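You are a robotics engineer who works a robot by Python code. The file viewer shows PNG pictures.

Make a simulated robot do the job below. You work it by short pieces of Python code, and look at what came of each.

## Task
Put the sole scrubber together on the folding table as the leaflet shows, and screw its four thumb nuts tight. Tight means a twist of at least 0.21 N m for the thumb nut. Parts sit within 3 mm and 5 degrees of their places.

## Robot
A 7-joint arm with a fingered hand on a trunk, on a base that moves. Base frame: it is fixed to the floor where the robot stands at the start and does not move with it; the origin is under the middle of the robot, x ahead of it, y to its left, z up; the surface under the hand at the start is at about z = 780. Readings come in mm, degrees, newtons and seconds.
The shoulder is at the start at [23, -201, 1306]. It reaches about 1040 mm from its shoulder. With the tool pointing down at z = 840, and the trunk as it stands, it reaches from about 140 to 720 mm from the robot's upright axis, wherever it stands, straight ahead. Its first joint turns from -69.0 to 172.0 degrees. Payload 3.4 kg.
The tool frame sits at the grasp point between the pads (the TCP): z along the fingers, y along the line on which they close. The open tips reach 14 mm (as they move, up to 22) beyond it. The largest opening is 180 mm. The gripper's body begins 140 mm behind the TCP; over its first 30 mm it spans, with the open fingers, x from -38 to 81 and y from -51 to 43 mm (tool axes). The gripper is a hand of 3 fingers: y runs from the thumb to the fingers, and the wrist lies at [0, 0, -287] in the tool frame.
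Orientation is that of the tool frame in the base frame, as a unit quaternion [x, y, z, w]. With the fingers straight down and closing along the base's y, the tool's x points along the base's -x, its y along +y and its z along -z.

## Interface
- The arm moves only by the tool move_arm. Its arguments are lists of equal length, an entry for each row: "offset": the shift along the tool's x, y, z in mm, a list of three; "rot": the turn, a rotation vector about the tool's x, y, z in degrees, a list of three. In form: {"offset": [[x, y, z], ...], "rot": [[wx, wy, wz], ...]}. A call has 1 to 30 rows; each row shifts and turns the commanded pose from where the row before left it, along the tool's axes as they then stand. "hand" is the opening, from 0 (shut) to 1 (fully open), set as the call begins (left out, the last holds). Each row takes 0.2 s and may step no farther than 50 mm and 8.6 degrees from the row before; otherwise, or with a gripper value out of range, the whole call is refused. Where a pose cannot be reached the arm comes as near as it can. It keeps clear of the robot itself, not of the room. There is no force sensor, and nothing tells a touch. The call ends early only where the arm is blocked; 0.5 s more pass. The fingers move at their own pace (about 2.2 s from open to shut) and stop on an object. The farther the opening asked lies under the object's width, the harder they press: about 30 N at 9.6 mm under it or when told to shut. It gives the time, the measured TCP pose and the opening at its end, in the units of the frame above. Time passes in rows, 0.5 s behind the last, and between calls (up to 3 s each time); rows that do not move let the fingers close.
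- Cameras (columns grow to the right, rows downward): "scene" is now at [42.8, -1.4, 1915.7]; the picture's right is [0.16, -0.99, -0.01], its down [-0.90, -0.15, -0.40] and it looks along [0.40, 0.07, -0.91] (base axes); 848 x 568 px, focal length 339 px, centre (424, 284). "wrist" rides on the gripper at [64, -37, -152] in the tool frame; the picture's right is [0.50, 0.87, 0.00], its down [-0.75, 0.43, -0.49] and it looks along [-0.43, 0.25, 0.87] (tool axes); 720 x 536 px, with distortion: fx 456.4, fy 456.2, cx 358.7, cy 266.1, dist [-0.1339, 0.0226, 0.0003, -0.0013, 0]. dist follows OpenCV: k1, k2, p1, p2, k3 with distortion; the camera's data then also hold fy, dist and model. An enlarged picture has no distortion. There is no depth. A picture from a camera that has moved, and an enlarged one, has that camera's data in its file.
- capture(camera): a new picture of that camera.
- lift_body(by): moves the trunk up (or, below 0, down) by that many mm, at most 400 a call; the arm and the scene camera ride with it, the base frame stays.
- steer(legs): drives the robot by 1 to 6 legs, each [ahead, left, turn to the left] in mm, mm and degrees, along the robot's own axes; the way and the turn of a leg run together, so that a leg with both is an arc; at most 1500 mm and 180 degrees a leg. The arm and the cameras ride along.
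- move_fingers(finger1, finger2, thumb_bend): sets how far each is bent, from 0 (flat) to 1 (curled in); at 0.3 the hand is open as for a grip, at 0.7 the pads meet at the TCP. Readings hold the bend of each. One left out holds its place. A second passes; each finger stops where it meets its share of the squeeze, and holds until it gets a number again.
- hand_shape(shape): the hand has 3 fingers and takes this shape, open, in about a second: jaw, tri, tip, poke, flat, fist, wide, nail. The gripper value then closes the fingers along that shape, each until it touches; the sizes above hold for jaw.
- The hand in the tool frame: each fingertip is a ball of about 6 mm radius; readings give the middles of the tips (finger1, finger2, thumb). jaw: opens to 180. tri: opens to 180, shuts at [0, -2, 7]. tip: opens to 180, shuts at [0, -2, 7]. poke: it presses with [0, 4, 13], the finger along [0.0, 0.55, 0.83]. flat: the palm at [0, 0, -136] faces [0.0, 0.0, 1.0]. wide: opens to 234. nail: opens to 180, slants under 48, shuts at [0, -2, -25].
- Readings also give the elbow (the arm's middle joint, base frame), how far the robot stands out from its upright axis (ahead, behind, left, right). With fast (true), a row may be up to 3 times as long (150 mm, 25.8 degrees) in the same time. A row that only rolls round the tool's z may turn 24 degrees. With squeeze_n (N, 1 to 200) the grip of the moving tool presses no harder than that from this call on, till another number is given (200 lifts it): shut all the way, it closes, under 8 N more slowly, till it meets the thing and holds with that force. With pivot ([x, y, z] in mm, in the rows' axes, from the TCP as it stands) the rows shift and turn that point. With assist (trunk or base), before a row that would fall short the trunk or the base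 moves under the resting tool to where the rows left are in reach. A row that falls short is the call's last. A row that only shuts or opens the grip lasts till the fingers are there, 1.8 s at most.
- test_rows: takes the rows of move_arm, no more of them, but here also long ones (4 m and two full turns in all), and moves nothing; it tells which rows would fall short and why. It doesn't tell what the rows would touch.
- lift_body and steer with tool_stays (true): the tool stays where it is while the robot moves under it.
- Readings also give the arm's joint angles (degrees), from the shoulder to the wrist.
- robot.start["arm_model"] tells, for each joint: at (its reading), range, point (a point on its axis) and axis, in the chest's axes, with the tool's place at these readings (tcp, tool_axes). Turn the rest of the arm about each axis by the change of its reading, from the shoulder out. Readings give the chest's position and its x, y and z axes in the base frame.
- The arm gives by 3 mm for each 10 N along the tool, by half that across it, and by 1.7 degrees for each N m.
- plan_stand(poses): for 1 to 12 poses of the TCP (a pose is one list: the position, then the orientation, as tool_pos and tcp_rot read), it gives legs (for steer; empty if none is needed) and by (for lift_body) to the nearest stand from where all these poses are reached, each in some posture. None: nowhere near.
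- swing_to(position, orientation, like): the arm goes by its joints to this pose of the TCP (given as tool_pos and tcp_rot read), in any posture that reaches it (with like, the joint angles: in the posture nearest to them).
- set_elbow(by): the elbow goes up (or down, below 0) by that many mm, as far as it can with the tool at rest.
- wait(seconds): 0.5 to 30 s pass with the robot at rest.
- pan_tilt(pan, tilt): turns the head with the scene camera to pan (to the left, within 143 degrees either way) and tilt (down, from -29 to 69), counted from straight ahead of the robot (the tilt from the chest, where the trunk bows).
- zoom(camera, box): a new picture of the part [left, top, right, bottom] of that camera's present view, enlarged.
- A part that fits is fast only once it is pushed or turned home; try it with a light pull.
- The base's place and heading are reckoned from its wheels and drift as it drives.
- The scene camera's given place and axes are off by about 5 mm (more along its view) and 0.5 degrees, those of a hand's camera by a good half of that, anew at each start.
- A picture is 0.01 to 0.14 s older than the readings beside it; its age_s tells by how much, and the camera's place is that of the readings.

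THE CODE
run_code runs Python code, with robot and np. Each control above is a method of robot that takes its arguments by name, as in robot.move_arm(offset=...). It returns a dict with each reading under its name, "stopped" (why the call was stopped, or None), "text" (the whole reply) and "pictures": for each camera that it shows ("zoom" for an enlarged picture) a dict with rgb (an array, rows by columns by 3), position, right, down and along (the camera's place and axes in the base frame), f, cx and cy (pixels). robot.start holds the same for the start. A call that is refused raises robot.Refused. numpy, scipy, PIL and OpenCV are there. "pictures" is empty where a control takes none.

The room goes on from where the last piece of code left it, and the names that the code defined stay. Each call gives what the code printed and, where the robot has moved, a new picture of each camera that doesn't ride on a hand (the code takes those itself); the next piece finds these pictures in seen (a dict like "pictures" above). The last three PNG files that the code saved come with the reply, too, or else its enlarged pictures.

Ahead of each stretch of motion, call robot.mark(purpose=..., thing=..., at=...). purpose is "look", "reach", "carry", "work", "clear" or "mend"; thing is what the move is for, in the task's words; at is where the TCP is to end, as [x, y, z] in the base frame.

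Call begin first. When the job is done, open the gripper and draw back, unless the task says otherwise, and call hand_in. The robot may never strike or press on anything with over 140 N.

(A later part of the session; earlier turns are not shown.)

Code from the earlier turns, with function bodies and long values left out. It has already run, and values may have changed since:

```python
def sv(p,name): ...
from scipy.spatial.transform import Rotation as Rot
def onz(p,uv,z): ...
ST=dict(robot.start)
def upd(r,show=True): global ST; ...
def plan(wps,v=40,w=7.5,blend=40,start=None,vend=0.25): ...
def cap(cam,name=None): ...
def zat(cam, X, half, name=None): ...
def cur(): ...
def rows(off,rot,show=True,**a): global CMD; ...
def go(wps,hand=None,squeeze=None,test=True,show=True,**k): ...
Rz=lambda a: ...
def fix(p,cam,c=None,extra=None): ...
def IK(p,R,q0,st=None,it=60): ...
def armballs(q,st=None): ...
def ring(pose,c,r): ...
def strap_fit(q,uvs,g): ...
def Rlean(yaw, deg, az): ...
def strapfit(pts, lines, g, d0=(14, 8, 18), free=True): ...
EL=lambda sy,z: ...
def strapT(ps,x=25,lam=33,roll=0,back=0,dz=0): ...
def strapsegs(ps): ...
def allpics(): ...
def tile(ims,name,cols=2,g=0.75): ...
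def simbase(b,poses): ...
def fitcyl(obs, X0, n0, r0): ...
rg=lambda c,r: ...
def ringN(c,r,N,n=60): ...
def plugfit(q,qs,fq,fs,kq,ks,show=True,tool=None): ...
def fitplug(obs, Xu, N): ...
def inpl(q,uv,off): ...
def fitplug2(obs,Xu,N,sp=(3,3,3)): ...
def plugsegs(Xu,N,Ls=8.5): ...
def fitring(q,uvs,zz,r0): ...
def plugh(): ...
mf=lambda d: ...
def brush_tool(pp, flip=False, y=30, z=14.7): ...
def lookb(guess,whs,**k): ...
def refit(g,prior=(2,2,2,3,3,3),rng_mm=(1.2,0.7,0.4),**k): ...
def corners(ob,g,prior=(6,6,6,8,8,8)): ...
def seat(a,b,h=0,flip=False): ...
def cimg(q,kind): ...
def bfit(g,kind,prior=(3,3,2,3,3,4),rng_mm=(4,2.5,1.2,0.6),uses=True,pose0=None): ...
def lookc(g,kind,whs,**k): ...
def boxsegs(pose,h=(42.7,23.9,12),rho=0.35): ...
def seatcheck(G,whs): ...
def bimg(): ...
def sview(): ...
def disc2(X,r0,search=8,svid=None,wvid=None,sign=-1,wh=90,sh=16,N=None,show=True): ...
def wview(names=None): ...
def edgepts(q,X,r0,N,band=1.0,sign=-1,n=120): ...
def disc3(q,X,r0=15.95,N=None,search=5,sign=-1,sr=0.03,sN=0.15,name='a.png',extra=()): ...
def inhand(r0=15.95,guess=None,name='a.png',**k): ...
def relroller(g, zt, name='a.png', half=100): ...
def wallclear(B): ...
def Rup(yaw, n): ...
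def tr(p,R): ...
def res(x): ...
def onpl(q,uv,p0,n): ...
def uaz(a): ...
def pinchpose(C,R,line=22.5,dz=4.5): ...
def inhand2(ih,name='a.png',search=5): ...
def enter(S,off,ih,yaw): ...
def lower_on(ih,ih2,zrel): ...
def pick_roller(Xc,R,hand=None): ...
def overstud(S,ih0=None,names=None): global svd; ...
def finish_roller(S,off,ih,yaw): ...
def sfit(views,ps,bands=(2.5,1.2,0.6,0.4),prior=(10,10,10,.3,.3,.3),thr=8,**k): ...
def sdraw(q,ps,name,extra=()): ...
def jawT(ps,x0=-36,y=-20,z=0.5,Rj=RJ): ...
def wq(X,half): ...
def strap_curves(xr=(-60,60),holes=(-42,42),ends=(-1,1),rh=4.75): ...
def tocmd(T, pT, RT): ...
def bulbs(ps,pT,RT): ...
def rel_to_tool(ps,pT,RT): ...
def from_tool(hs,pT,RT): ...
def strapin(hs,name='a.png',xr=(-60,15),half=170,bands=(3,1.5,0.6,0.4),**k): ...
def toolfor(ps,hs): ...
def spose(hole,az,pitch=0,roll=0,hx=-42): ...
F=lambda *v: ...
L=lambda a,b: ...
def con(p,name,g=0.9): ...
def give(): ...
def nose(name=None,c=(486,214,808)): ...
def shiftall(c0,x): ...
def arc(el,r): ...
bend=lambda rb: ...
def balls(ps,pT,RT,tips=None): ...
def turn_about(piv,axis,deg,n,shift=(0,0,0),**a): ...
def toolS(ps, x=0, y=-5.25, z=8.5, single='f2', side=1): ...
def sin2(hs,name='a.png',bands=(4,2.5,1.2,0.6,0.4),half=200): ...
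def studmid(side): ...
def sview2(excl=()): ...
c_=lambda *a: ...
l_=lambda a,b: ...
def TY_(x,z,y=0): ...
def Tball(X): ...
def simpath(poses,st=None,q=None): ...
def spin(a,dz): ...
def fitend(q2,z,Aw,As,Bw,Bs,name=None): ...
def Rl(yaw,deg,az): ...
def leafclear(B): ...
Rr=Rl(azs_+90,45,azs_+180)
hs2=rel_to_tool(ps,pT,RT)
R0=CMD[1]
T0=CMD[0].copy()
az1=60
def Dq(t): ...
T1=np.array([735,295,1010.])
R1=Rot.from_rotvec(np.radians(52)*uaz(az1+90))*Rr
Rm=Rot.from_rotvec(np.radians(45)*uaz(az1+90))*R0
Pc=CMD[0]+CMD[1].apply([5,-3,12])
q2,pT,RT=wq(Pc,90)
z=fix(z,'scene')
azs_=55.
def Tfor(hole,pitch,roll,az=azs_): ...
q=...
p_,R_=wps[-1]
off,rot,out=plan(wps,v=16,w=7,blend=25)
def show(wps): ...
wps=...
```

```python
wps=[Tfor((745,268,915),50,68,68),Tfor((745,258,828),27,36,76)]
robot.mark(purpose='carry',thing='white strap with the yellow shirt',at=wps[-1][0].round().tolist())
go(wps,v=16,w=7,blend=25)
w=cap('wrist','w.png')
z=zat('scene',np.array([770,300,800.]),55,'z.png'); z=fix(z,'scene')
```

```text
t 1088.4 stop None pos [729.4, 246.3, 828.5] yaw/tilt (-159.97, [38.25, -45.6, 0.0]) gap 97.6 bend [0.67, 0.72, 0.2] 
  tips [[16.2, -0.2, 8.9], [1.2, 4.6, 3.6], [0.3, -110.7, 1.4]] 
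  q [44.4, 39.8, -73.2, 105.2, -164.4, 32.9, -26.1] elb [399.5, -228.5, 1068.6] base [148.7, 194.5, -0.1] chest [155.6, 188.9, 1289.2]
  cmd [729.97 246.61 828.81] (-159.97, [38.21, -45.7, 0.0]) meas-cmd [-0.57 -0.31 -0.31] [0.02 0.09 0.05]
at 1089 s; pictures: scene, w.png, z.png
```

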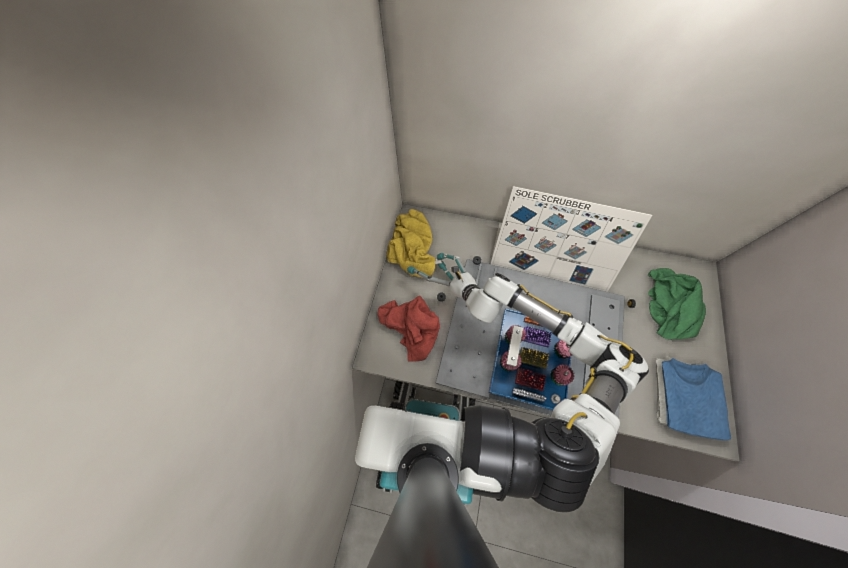

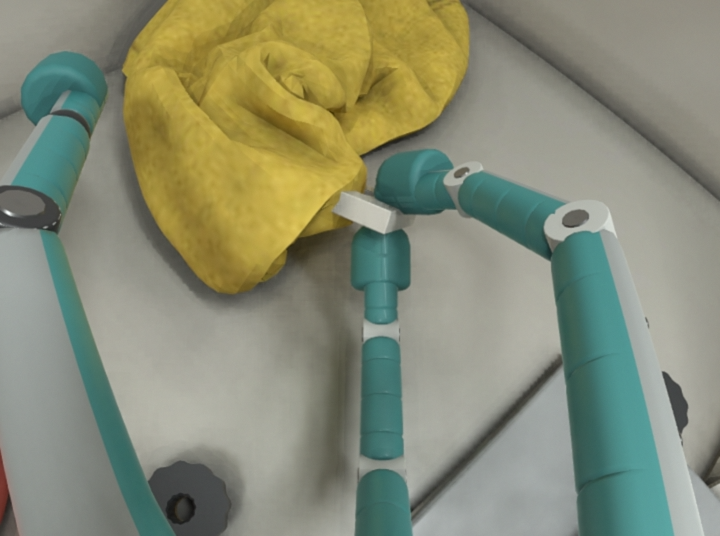

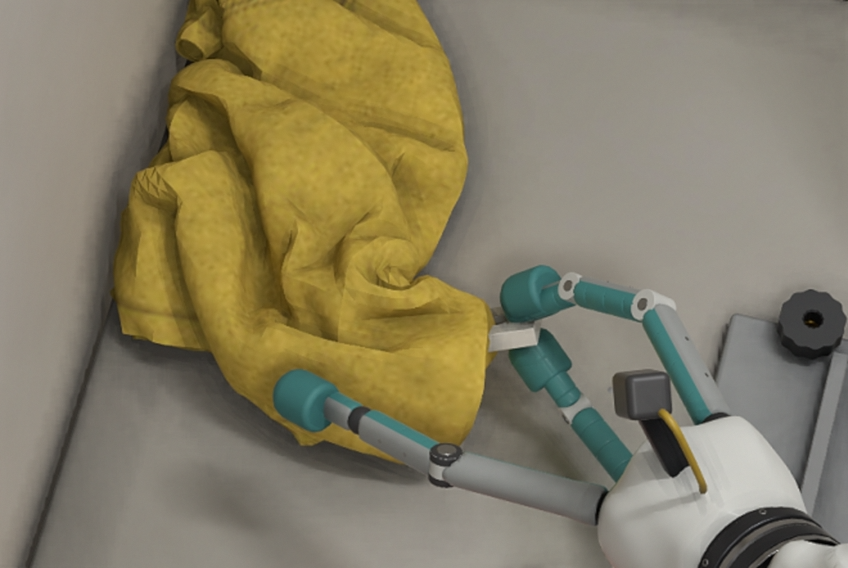

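```python
robot.mark(purpose='clear',thing='white strap',at=[728,225,870])
upd(robot.move_fingers(finger1=0.60,finger2=0.68),False)
p0,R0=cur()
wps=[(p0+[0,-16,2],R0),(np.array([728,222,868.]),Rl(165,35,232))]
simpath(wps)
go(wps,v=16,w=7,blend=8)
w=cap('wrist','w.png')
z=zat('scene',np.array([750,280,800.]),35,'z.png'); z=fix(z,'scene')
```

```text
[730. 231. 831.] (-159.97, [38.21, -45.7, 0.0]) [  45.   43.  -74.  106. -163.   30.  -27.] 0.0 {'right': (407, 'elbow'), 'left': (249, 'cam'), 'far': (305, 'cam'), 'table': (86, 'hand')}
[728. 222. 868.] (165.0, [27.58, -21.55, 0.0]) [  58.   38.  -72.   96. -117.   54.  -20.] 0.0 {'right': (435, 'elbow'), 'left': (260, 'hand'), 'far': (205, 'cam'), 'table': (175, 'hand')}
t 1092.3 stop None pos [727.8, 221.4, 867.7] yaw/tilt (164.93, [27.77, -21.75, 0.0]) gap 112.7 bend [0.6, 0.68, 0.2] 
  tips [[24.6, 13.5, 7.1], [-8.5, 5.6, 7.4], [0.3, -110.7, 1.4]] 
  q [54.1, 37.0, -66.3, 97.2, -119.9, 57.7, -20.9] elb [441.5, -213.2, 1101.7] base [148.8, 194.5, -0.1] chest [155.8, 189.1, 1288.3]
  cmd [728. 222. 868.] (165.0, [27.58, -21.55, 0.0]) meas-cmd [-0.2 -0.6 -0.3] [ 0.21 -0.17 -0.07]
at 1092 s; pictures: scene, w.png, z.png
```

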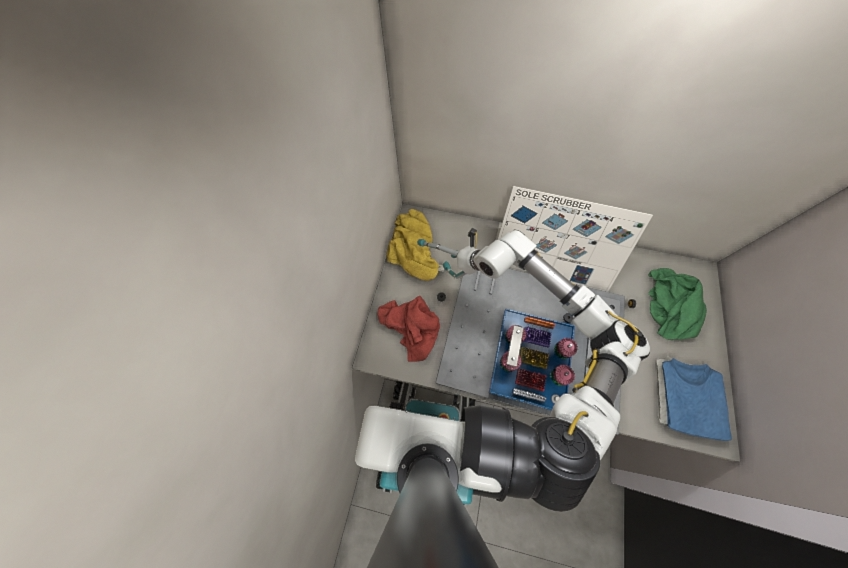

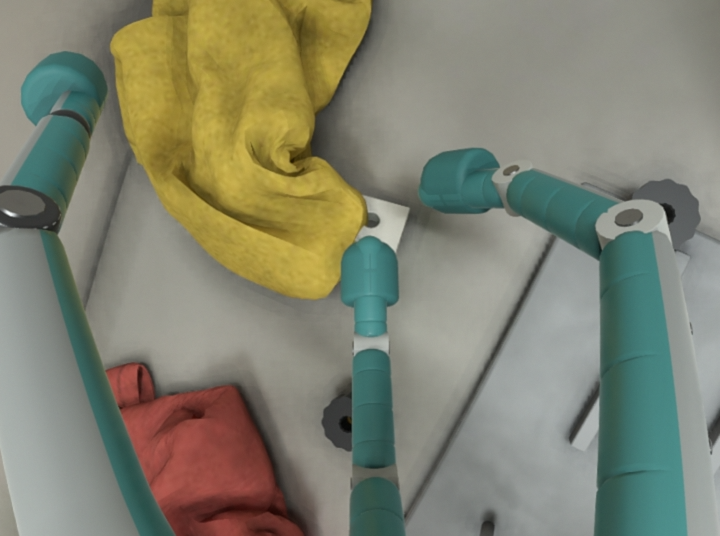

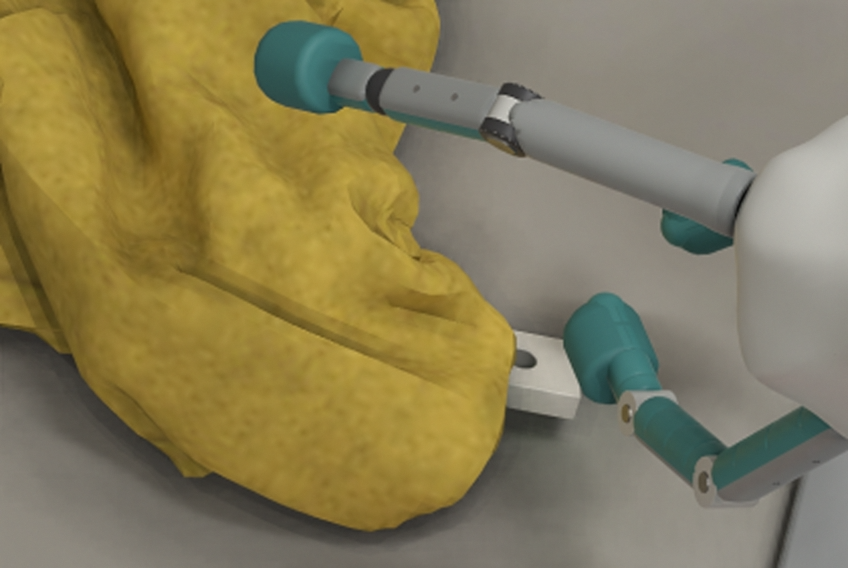

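```python
X=onz(fix(w,'wrist'),(374,220),795); print(X)
q2,pT,RT=wq(X,60); q2['rgb']=np.clip(255*(q2['rgb']/255.)**0.8,0,255).astype(np.uint8); sv(q2,'q2.png')
z=zat('scene',X,14,'z.png'); z=fix(z,'scene')
```

```text
[732.82 248.08 795.  ]
at 1092 s; pictures: q2.png, z.png
```

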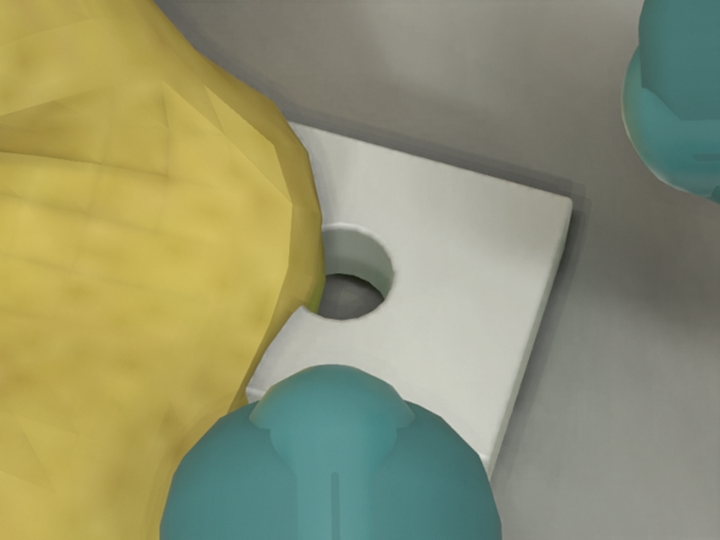

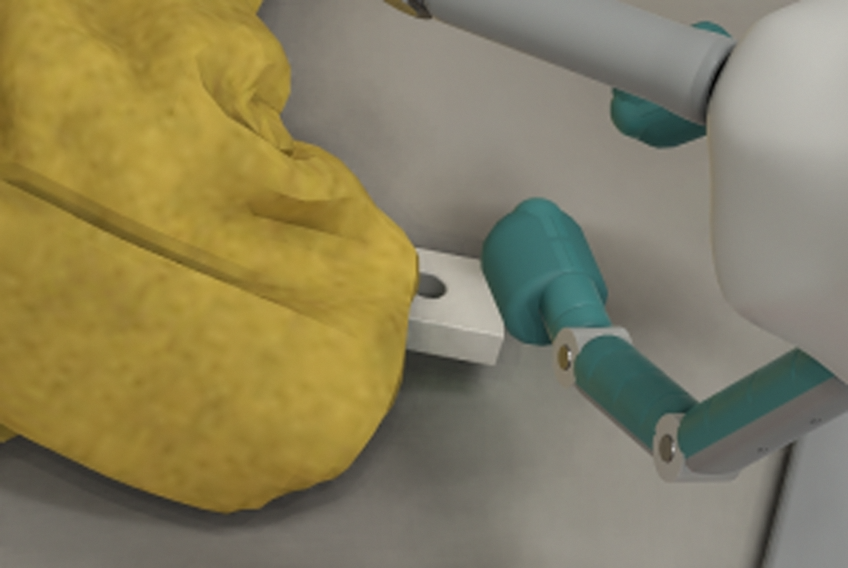

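```python
g=spose([733,248,795],85,0,25)
pts=[(q2,c_(-60,-14,0),(572,198),1),(q2,c_(-42,0,0),(345,272),2),
     (z,c_(-60,14,0),(503,337),2),(z,c_(-60,14,-8),(496,364),2),(z,c_(-42,0,0),(423,286),3)]
lines=[(q2,l_((-60,-14,0),(-30,-14,0)),(290,121),1),(q2,l_((-60,-14,0),(-60,14,0)),(484,462),1),(q2,l_((-60,-14,-8),(-60,14,-8)),(491,478),2),(q2,l_((-60,14,0),(-30,14,0)),(249,391),2),
       (z,l_((-60,14,0),(-30,14,0)),(409,318),2),(z,l_((-60,14,-8),(-30,14,-8)),(406,349),2),(z,l_((-60,-14,0),(-30,-14,0)),(415,248),2),(z,l_((-60,-14,0),(-30,-14,0)),(482,258),2)]
ps=strapfit(pts,lines,g,free=False)
print(ps[0],ps[1].as_euler('ZYX',degrees=True))
for c in [(-60,-14,-8),(-60,14,-8),(-42,0,0),(-53,0,0),(60,0,-4)]: print(c,(ps[0]+ps[1].apply(c)).round(1))
q3,_,_=wq(ps[0]+ps[1].apply([-10,0,0]),200); sdraw(q3,ps,'a.png')
z3=fix(zat('scene',ps[0],40),'scene'); sdraw(z3,ps,'b.png')
```

```text
res [ 1.4 -0.2 -2.6  0.4 -3.  -1.3 -3.7 -0.9 -1.6 -0.6  0.2  0.8 -1.3  0.3  0.4 -0.6 -0.1  0.9  0.   0.   0. ] d [14.  8. 18.]
[729.87 290.73 803.43] [ 93.28 -10.5   28.43]
(-60, -14, -8) [741.6 234.8 779. ]
(-60, 14, -8) [717.2 231.  792.1]
(-42, 0, 0) [732.2 249.5 795.8]
(-53, 0, 0) [732.9 238.7 793.8]
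(60, 0, -4) [724.6 350.2 810.9]
at 1092 s; pictures: a.png, b.png
```

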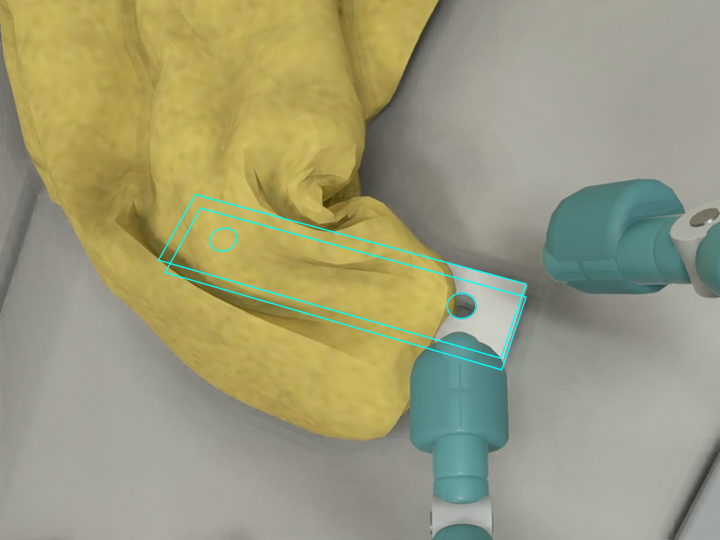

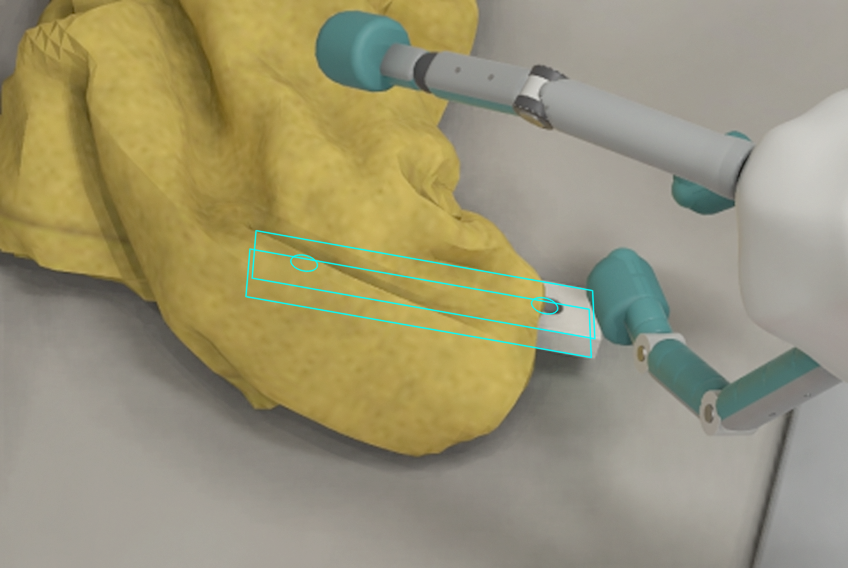

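```python
azs_=93.; u_=uaz(azs_)
d1=np.array([np.cos(np.radians(30)),0.5,0])
def Lp(C,tilt,r,az=None):
    az=azs_ if az is None else az
    R_=Rl(az+30,tilt,az+180); return (np.array(C,float)-R_.apply(d1*(r+8)+[0,0,4.5]),R_)
C0=np.array([730.5,239.3,796.5])
hov=Lp(C0+[1,0,48],17,20); simpath([hov,Lp(C0,17,20),Lp(C0,55,20)])
robot.mark(purpose='reach',thing='fold of the yellow shirt on the white strap',at=Lp(C0,17,20)[0].round().tolist())
go([hov],v=16,hand=0.23,squeeze=40)
upd(robot.move_fingers(finger1=0.638,finger2=0.605,thumb_bend=0.605),False)
go([Lp(C0+[1,0,14],17,20)],v=10)
q2,pT,RT=wq(C0+[0,20,0],170); sdraw(q2,ps,'a.png'); balls(ps,pT,RT)
z=zat('scene',C0+[0,20,0],20,'z.png'); z=fix(z,'scene')
```

```text
[730. 265. 857.] (123.0, [16.98, 0.89, 0.0]) [  60.   18.  -63.   70. -110.   83.   11.] 0.0 {'right': (565, 'elbow'), 'left': (186, 'hand'), 'far': (141, 'wrist'), 'table': (187, 'hand')}
[729. 265. 809.] (123.0, [16.98, 0.89, 0.0]) [  57.   17.  -64.   66. -112.   78.    8.] 0.1 {'right': (570, 'elbow'), 'left': (186, 'hand'), 'far': (144, 'cam'), 'table': (139, 'hand')}
[730. 252. 822.] (123.0, [54.92, 2.88, 0.0]) [ 39.  23. -45.  60. -82.  68. -27.] 0.1 {'right': (519, 'elbow'), 'left': (286, 'hand'), 'far': (135, 'cam'), 'table': (73, 'cam')}
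t 1094.8 stop None pos [730.2, 265.4, 858.1] yaw/tilt (122.98, [17.27, 0.96, 0.0]) gap 40.2 bend [0.61, 0.61, 0.61] 
  tips [[22.5, 12.7, 7.6], [-22.8, 12.4, 7.0], [-0.6, -28.1, 8.2]] 
  q [60.8, 17.4, -63.6, 70.0, -110.0, 82.5, 11.5] elb [507.9, -94.2, 1113.0] base [148.8, 194.5, -0.1] chest [156.3, 189.9, 1287.2]
  cmd [730.17 264.73 856.99] (123.0, [16.98, 0.89, 0.0]) meas-cmd [0.03 0.67 1.11] [ 0.29  0.07 -0.01]
t 1097.4 stop None pos [729.7, 265.4, 821.7] yaw/tilt (123.14, [17.06, 0.83, 0.0]) gap 29.8 bend [0.63, 0.6, 0.6] 
  tips [[18.8, 11.4, 7.0], [-24.7, 14.9, 6.9], [0.2, -28.9, 6.8]] 
  q [58.7, 16.8, -64.5, 67.4, -111.0, 79.5, 9.5] elb [499.2, -90.5, 1099.5] base [148.8, 194.5, -0.1] chest [156.2, 190.0, 1287.2]
  cmd [730.17 264.73 822.99] (123.0, [16.98, 0.89, 0.0]) meas-cmd [-0.47  0.67 -1.29] [ 0.08 -0.1   0.12]
f1 strap frame [-42.3   8.8  10.7] z 809.0
f2 strap frame [-6.6 32.4  2.6] z 819.7
th strap frame [ -6.5 -11.8  26.8] z 819.9
at 1097 s; pictures: scene, a.png, z.png
```

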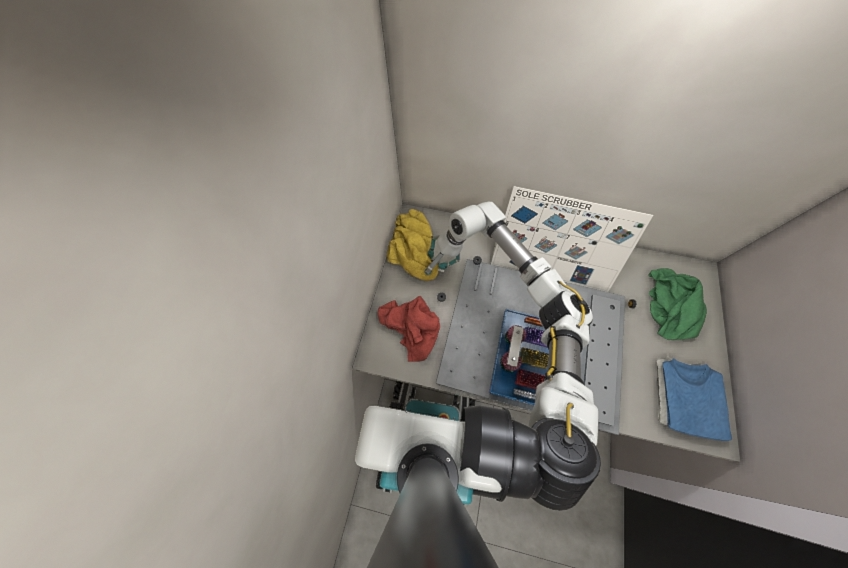

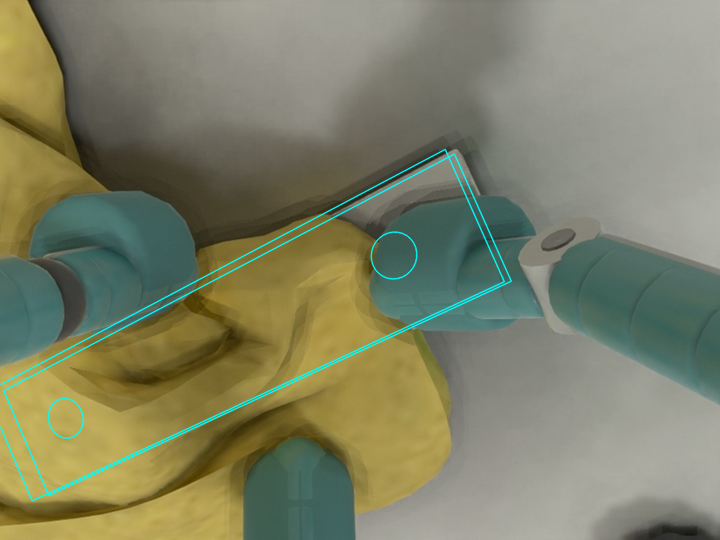

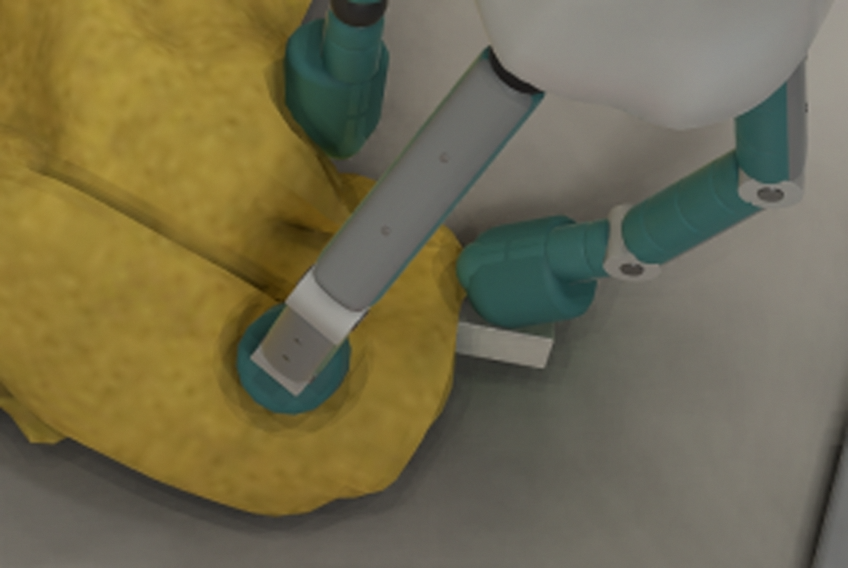

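```python
C0=np.array([730.5,238.0,797.5])
go([Lp(C0,17,20)],v=6)
print(give())
q2,pT,RT=wq(C0+[0,20,0],170); sv(q2,'a.png')
z=zat('scene',C0+[0,20,0],20,'z.png'); z=fix(z,'scene')
```

```text
t 1098.9 stop None pos [729.7, 263.4, 809.2] yaw/tilt (123.08, [17.07, 0.83, 0.0]) gap 28.6 bend [0.63, 0.6, 0.6] 
  tips [[17.8, 11.3, 6.0], [-24.7, 14.9, 6.9], [0.2, -28.9, 6.8]] 
  q [57.9, 16.8, -64.9, 66.7, -111.4, 78.3, 8.8] elb [497.6, -87.1, 1094.8] base [148.8, 194.5, -0.1] chest [155.8, 189.9, 1287.3]
  cmd [729.17 263.43 809.99] (123.0, [16.98, 0.89, 0.0]) meas-cmd [ 0.53 -0.03 -0.79] [ 0.09 -0.09  0.07]
[ 0.53 -0.03 -0.79]
at 1100 s; pictures: scene, a.png, z.png
```

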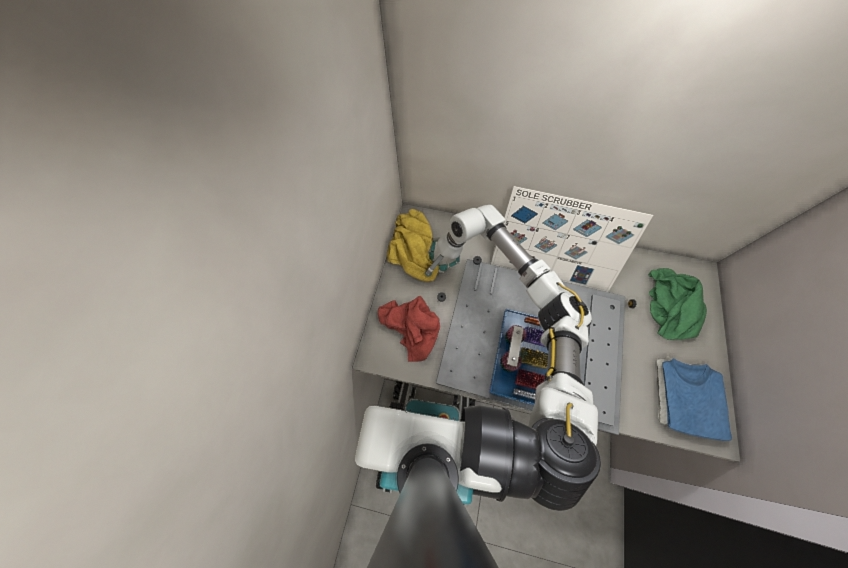

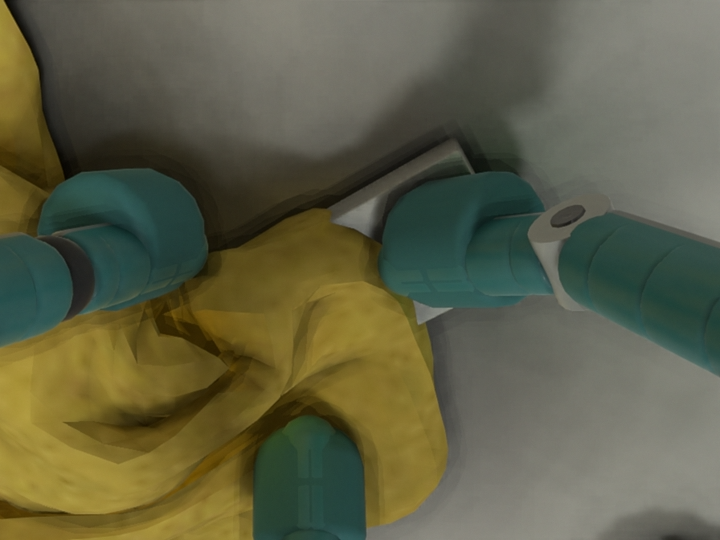

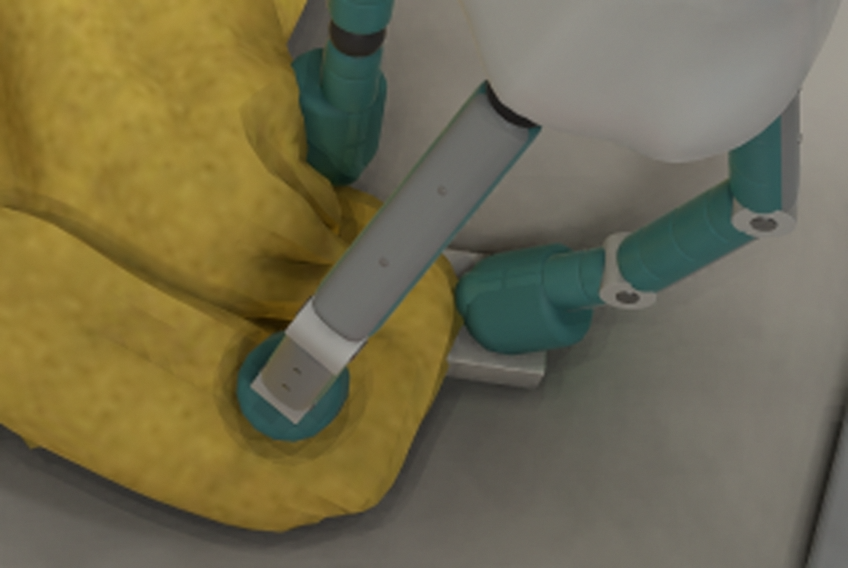

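```python
C0=np.array([730.5,238.0,794.0])
go([Lp(C0,16,20)],v=5)
print(give())
upd(robot.move_fingers(finger2=0.73,thumb_bend=0.73))
print(give())
q2,pT,RT=wq(C0+[0,20,0],170); sv(q2,'a.png')
z=zat('scene',C0+[0,20,0],20,'z.png'); z=fix(z,'scene')
```

```text
t 1104.8 stop None pos [728.9, 264.0, 807.6] yaw/tilt (123.04, [16.33, 0.69, 0.0]) gap 25.0 bend [0.67, 0.6, 0.6] 
  tips [[8.1, 9.7, 7.7], [-24.7, 14.9, 6.9], [0.2, -28.9, 6.8]] 
  q [58.1, 16.5, -65.3, 66.3, -111.9, 78.5, 9.1] elb [497.6, -85.1, 1094.5] base [148.8, 194.5, -0.1] chest [155.2, 190.6, 1287.9]
  cmd [729.16 263.64 806.04] (123.0, [15.98, 0.84, 0.0]) meas-cmd [-0.26  0.36  1.56] [ 0.36 -0.16  0.01]
[-0.26  0.36  1.56]
t 1106.3 stop None pos [728.0, 264.1, 806.6] yaw/tilt (122.88, [16.4, 0.77, 0.0]) gap 11.9 bend [0.63, 0.7, 0.69] 
  tips [[23.7, 4.7, 5.1], [-3.8, 4.7, 5.6], [0.0, -6.8, 7.1]] 
  q [58.0, 16.4, -65.3, 66.3, -111.9, 78.4, 9.2] elb [497.6, -85.1, 1094.5] base [148.7, 194.5, -0.1] chest [155.2, 190.8, 1287.8]
[-1.16  0.46  0.56]
at 1108 s; pictures: scene, a.png, z.png
```

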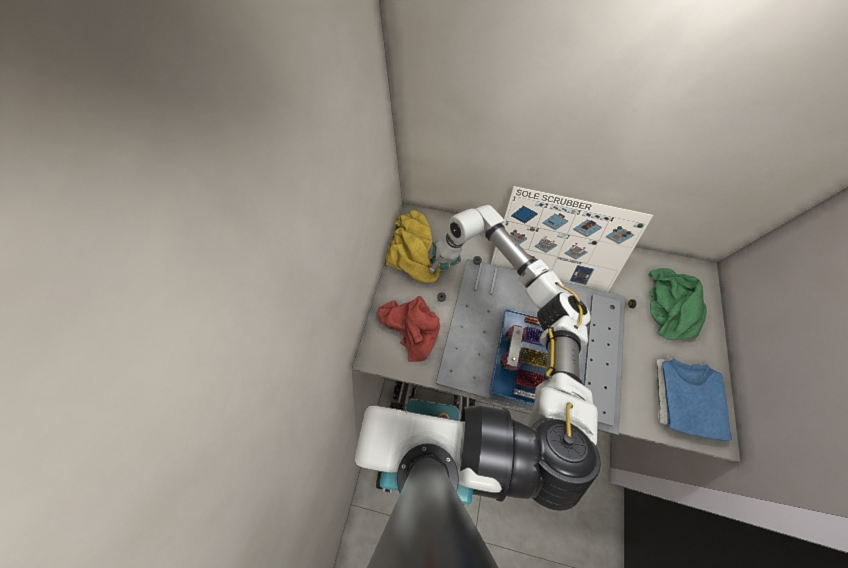

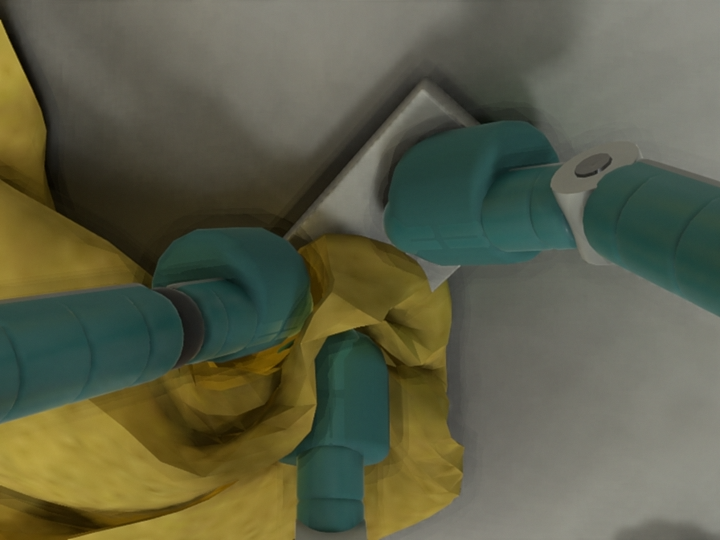

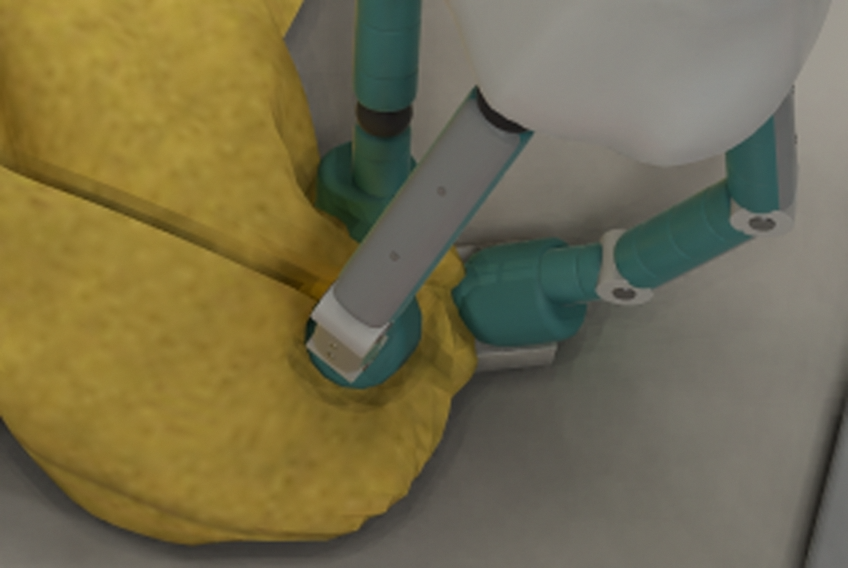

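```python
robot.mark(purpose='work',thing='yellow shirt off the white strap',at=Lp([730.5,238,795.5],46,18)[0].round().tolist())
C1=np.array([730.5,238.0,795.5])
go([Lp(C1-[0,0,0.7],31,19),Lp(C1,46,18)],v=8,w=5,blend=3)
print(give())
q2,pT,RT=wq(C0+[0,20,5],170); sv(q2,'a.png')
z=zat('scene',C0+[0,20,0],20,'z.png'); z=fix(z,'scene')
```

```text
t 1110.4 stop None pos [730.6, 253.2, 818.1] yaw/tilt (122.64, [45.75, 1.95, 0.0]) gap 12.4 bend [0.62, 0.7, 0.69] 
  tips [[24.1, 6.8, 6.4], [-3.1, 6.1, 5.2], [0.0, -6.8, 7.1]] 
  q [43.7, 23.9, -50.8, 64.5, -89.8, 67.3, -16.3] elb [435.4, -138.3, 1037.4] base [148.8, 194.5, -0.1] chest [156.6, 189.7, 1287.2]
  cmd [729.72 252.8  817.33] (123.0, [45.94, 2.41, 0.0]) meas-cmd [0.88 0.4  0.77] [-0.2  -0.16 -0.42]
[0.88 0.4  0.77]
at 1112 s; pictures: scene, a.png, z.png
```

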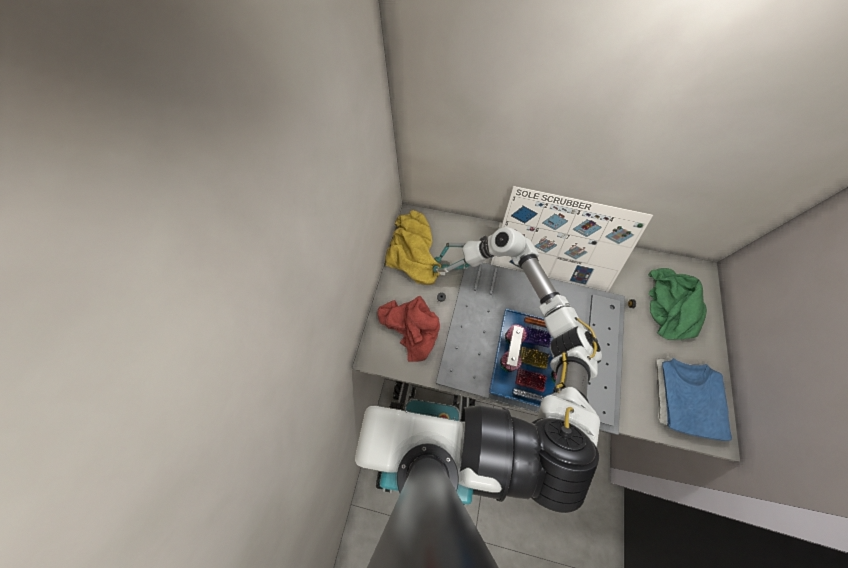

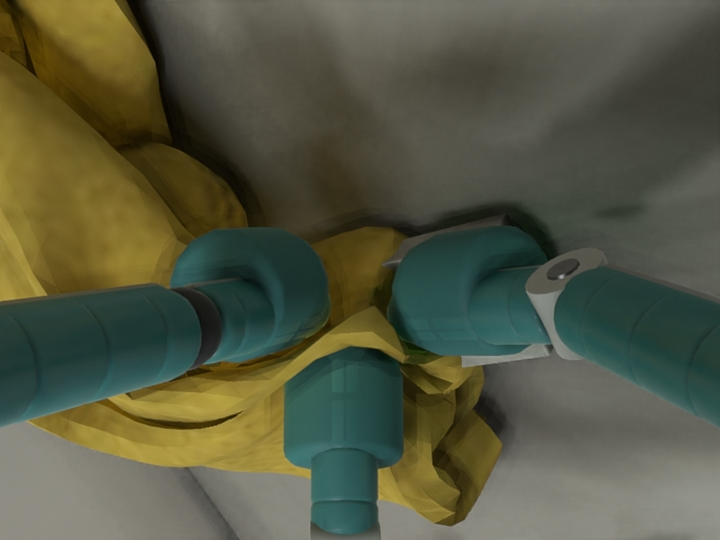

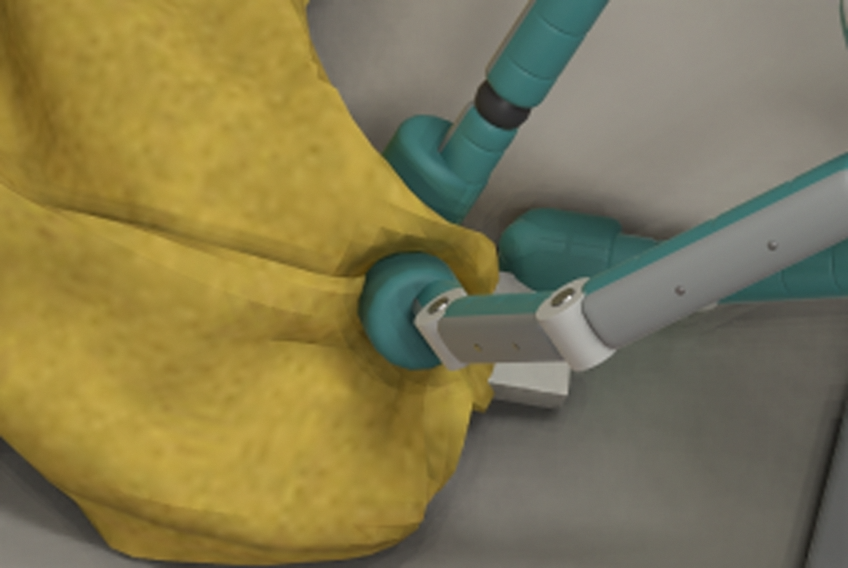

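```python
q2,pT,RT=wq(C0+[0,0,0],90); q2['rgb']=np.clip(255*(q2['rgb']/255.)**0.7,0,255).astype(np.uint8); sv(q2,'q2.png')
z=zat('scene',C0+[0,5,0],12,'z.png'); z=fix(z,'scene')
```

```text
at 1115 s; pictures: q2.png, z.png
```

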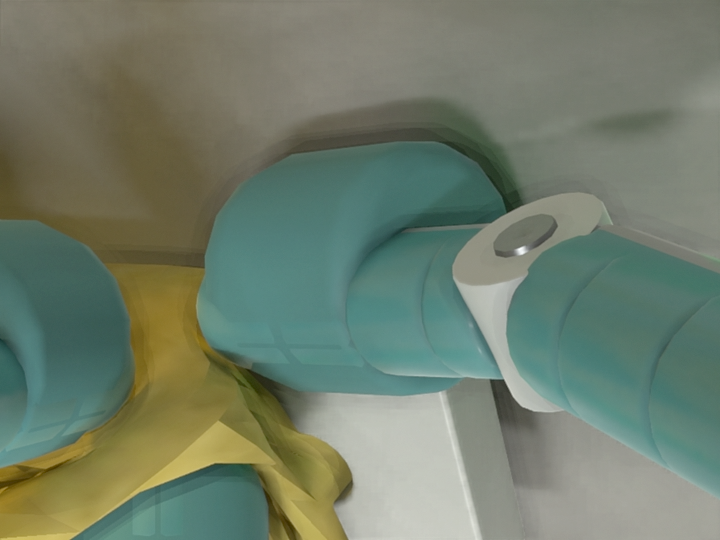

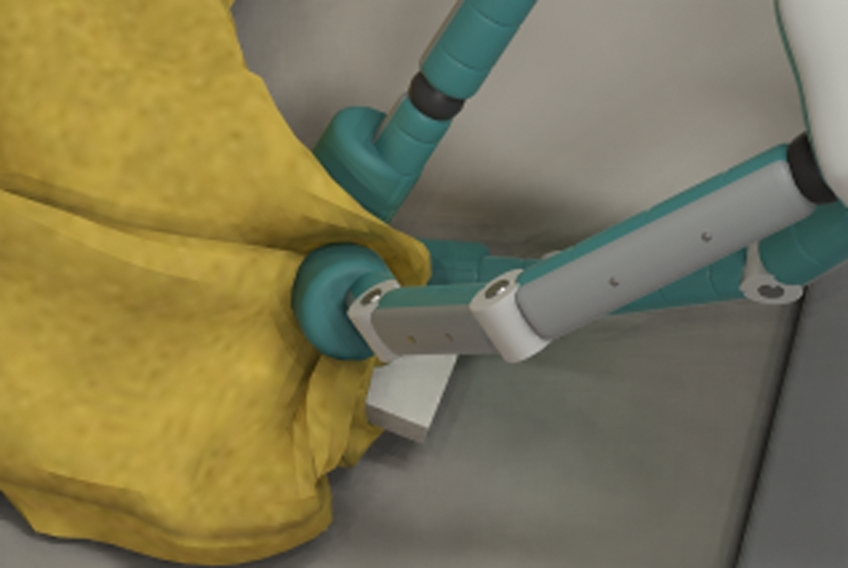

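```python
g=spose([718,255,787],78,-3,8)
pts=[(z,c_(-60,14,0),(428,428),2),(z,c_(-60,14,-8),(423,443),2)]
lines=[(q2,l_((-60,-14,0),(-60,14,0)),(443,392),1),(q2,l_((-60,-14,0),(-60,14,0)),(480,540),1),(q2,l_((-60,-14,-8),(-60,14,-8)),(495,385),2),(q2,l_((-60,-14,-8),(-60,14,-8)),(527,540),2),
       (z,l_((-60,14,0),(-30,14,0)),(367,403),2),(z,l_((-60,14,-8),(-30,14,-8)),(366,421),2),(z,l_((-60,14,0),(-60,-14,0)),(456,356),2)]
ps=strapfit(pts,lines,g,free=False)
print(ps[0],ps[1].as_euler('ZYX',degrees=True))
for c in [(-60,-14,-8),(-60,14,-8),(-42,0,0),(-53,0,0),(60,0,-4)]: print(c,(ps[0]+ps[1].apply(c)).round(1))
upd(robot.wait(seconds=0.5)); balls(ps,pT,RT)
q3,_,_=wq(ps[0]+ps[1].apply([-40,0,0]),170); sdraw(q3,ps,'a.png'); sdraw(z,ps,'b.png')
```

```text
res [-0.4 -0.3  0.4 -0.3  0.4 -0.2 -1.   0.4  0.9 -0.1 -0.3  0.   0.   0. ] d [14.  8. 18.]
[719.92 292.54 799.34] [78.22 -2.95  1.99]
(-60, -14, -8) [721.2 231.5 787.8]
(-60, 14, -8) [693.8 237.2 788.8]
(-42, 0, 0) [711.4 251.5 797.2]
(-53, 0, 0) [709.1 240.7 796.6]
(60, 0, -4) [732.1 351.4 798.4]
t 1115.4 stop None pos [728.6, 253.3, 816.2] yaw/tilt (122.64, [45.76, 2.21, 0.0]) gap 5.2 bend [0.65, 0.7, 0.71] 
  tips [[13.4, 8.2, 11.6], [-4.1, 7.7, 4.9], [0.8, -6.2, 6.8]] 
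  q [43.6, 23.9, -50.8, 64.5, -89.8, 67.3, -16.4] elb [435.2, -136.0, 1029.9] base [148.8, 194.5, -0.1] chest [157.0, 189.6, 1287.1]
f1 strap frame [-40.  -16.8  -0.4] z 796.3
f2 strap frame [-35.5  -6.8  14.8] z 812.1
th strap frame [-28.7 -20.   15.5] z 812.6
at 1116 s; pictures: scene, a.png, b.png
```

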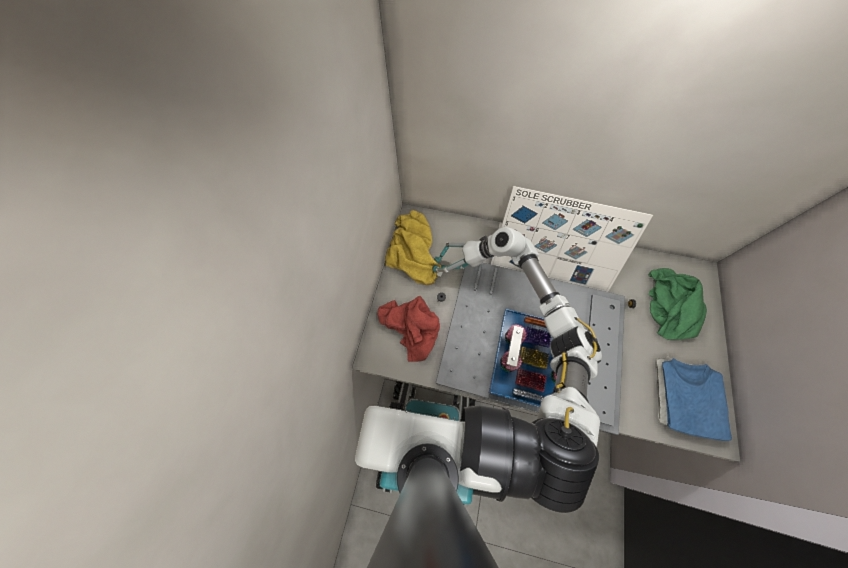

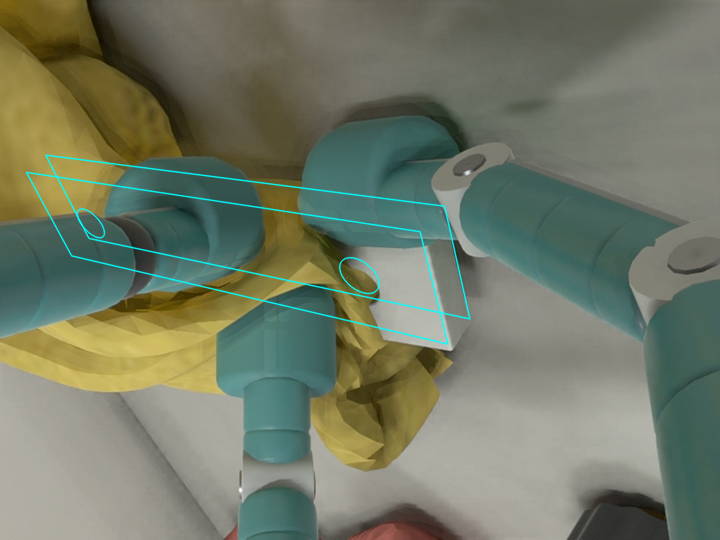

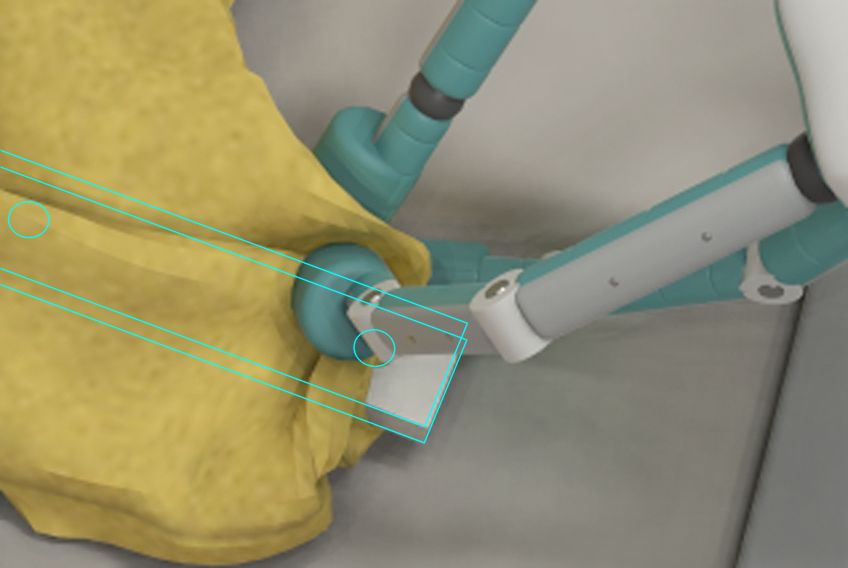

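```python
p0,R0=cur(); Pp=p0+R0.apply([-2,0,6])
R1=Rz(-20)*R0; Pp1=Pp+[-6,4,20]
go([(Pp+[0,0,9]-R0.apply([-2,0,6]),R0),(Pp1-R1.apply([-2,0,6]),R1)],v=7,w=6,blend=4)
q2,pT,RT=wq(np.array([715,255,797.]),150); q2['rgb']=np.clip(255*(q2['rgb']/255.)**0.8,0,255).astype(np.uint8); sv(q2,'q2.png')
z=zat('scene',np.array([715,255,797.]),18,'z.png'); z=fix(z,'scene')
```

```text
t 1117.6 stop None pos [721.7, 257.7, 837.1] yaw/tilt (103.07, [44.28, -13.37, 0.0]) gap 4.8 bend [0.65, 0.7, 0.71] 
  tips [[13.4, 8.2, 11.6], [-4.1, 7.7, 4.9], [0.8, -6.2, 6.8]] 
  q [37.4, 30.3, -49.4, 84.2, -103.3, 54.6, 14.0] elb [393.7, -176.3, 1023.3] base [148.8, 194.5, -0.1] chest [156.6, 189.4, 1287.4]
  cmd [721.78 256.69 837.33] (103.0, [43.99, -13.45, 0.0]) meas-cmd [-0.08  1.01 -0.23] [0.27 0.02 0.11]
at 1118 s; pictures: scene, q2.png, z.png
```

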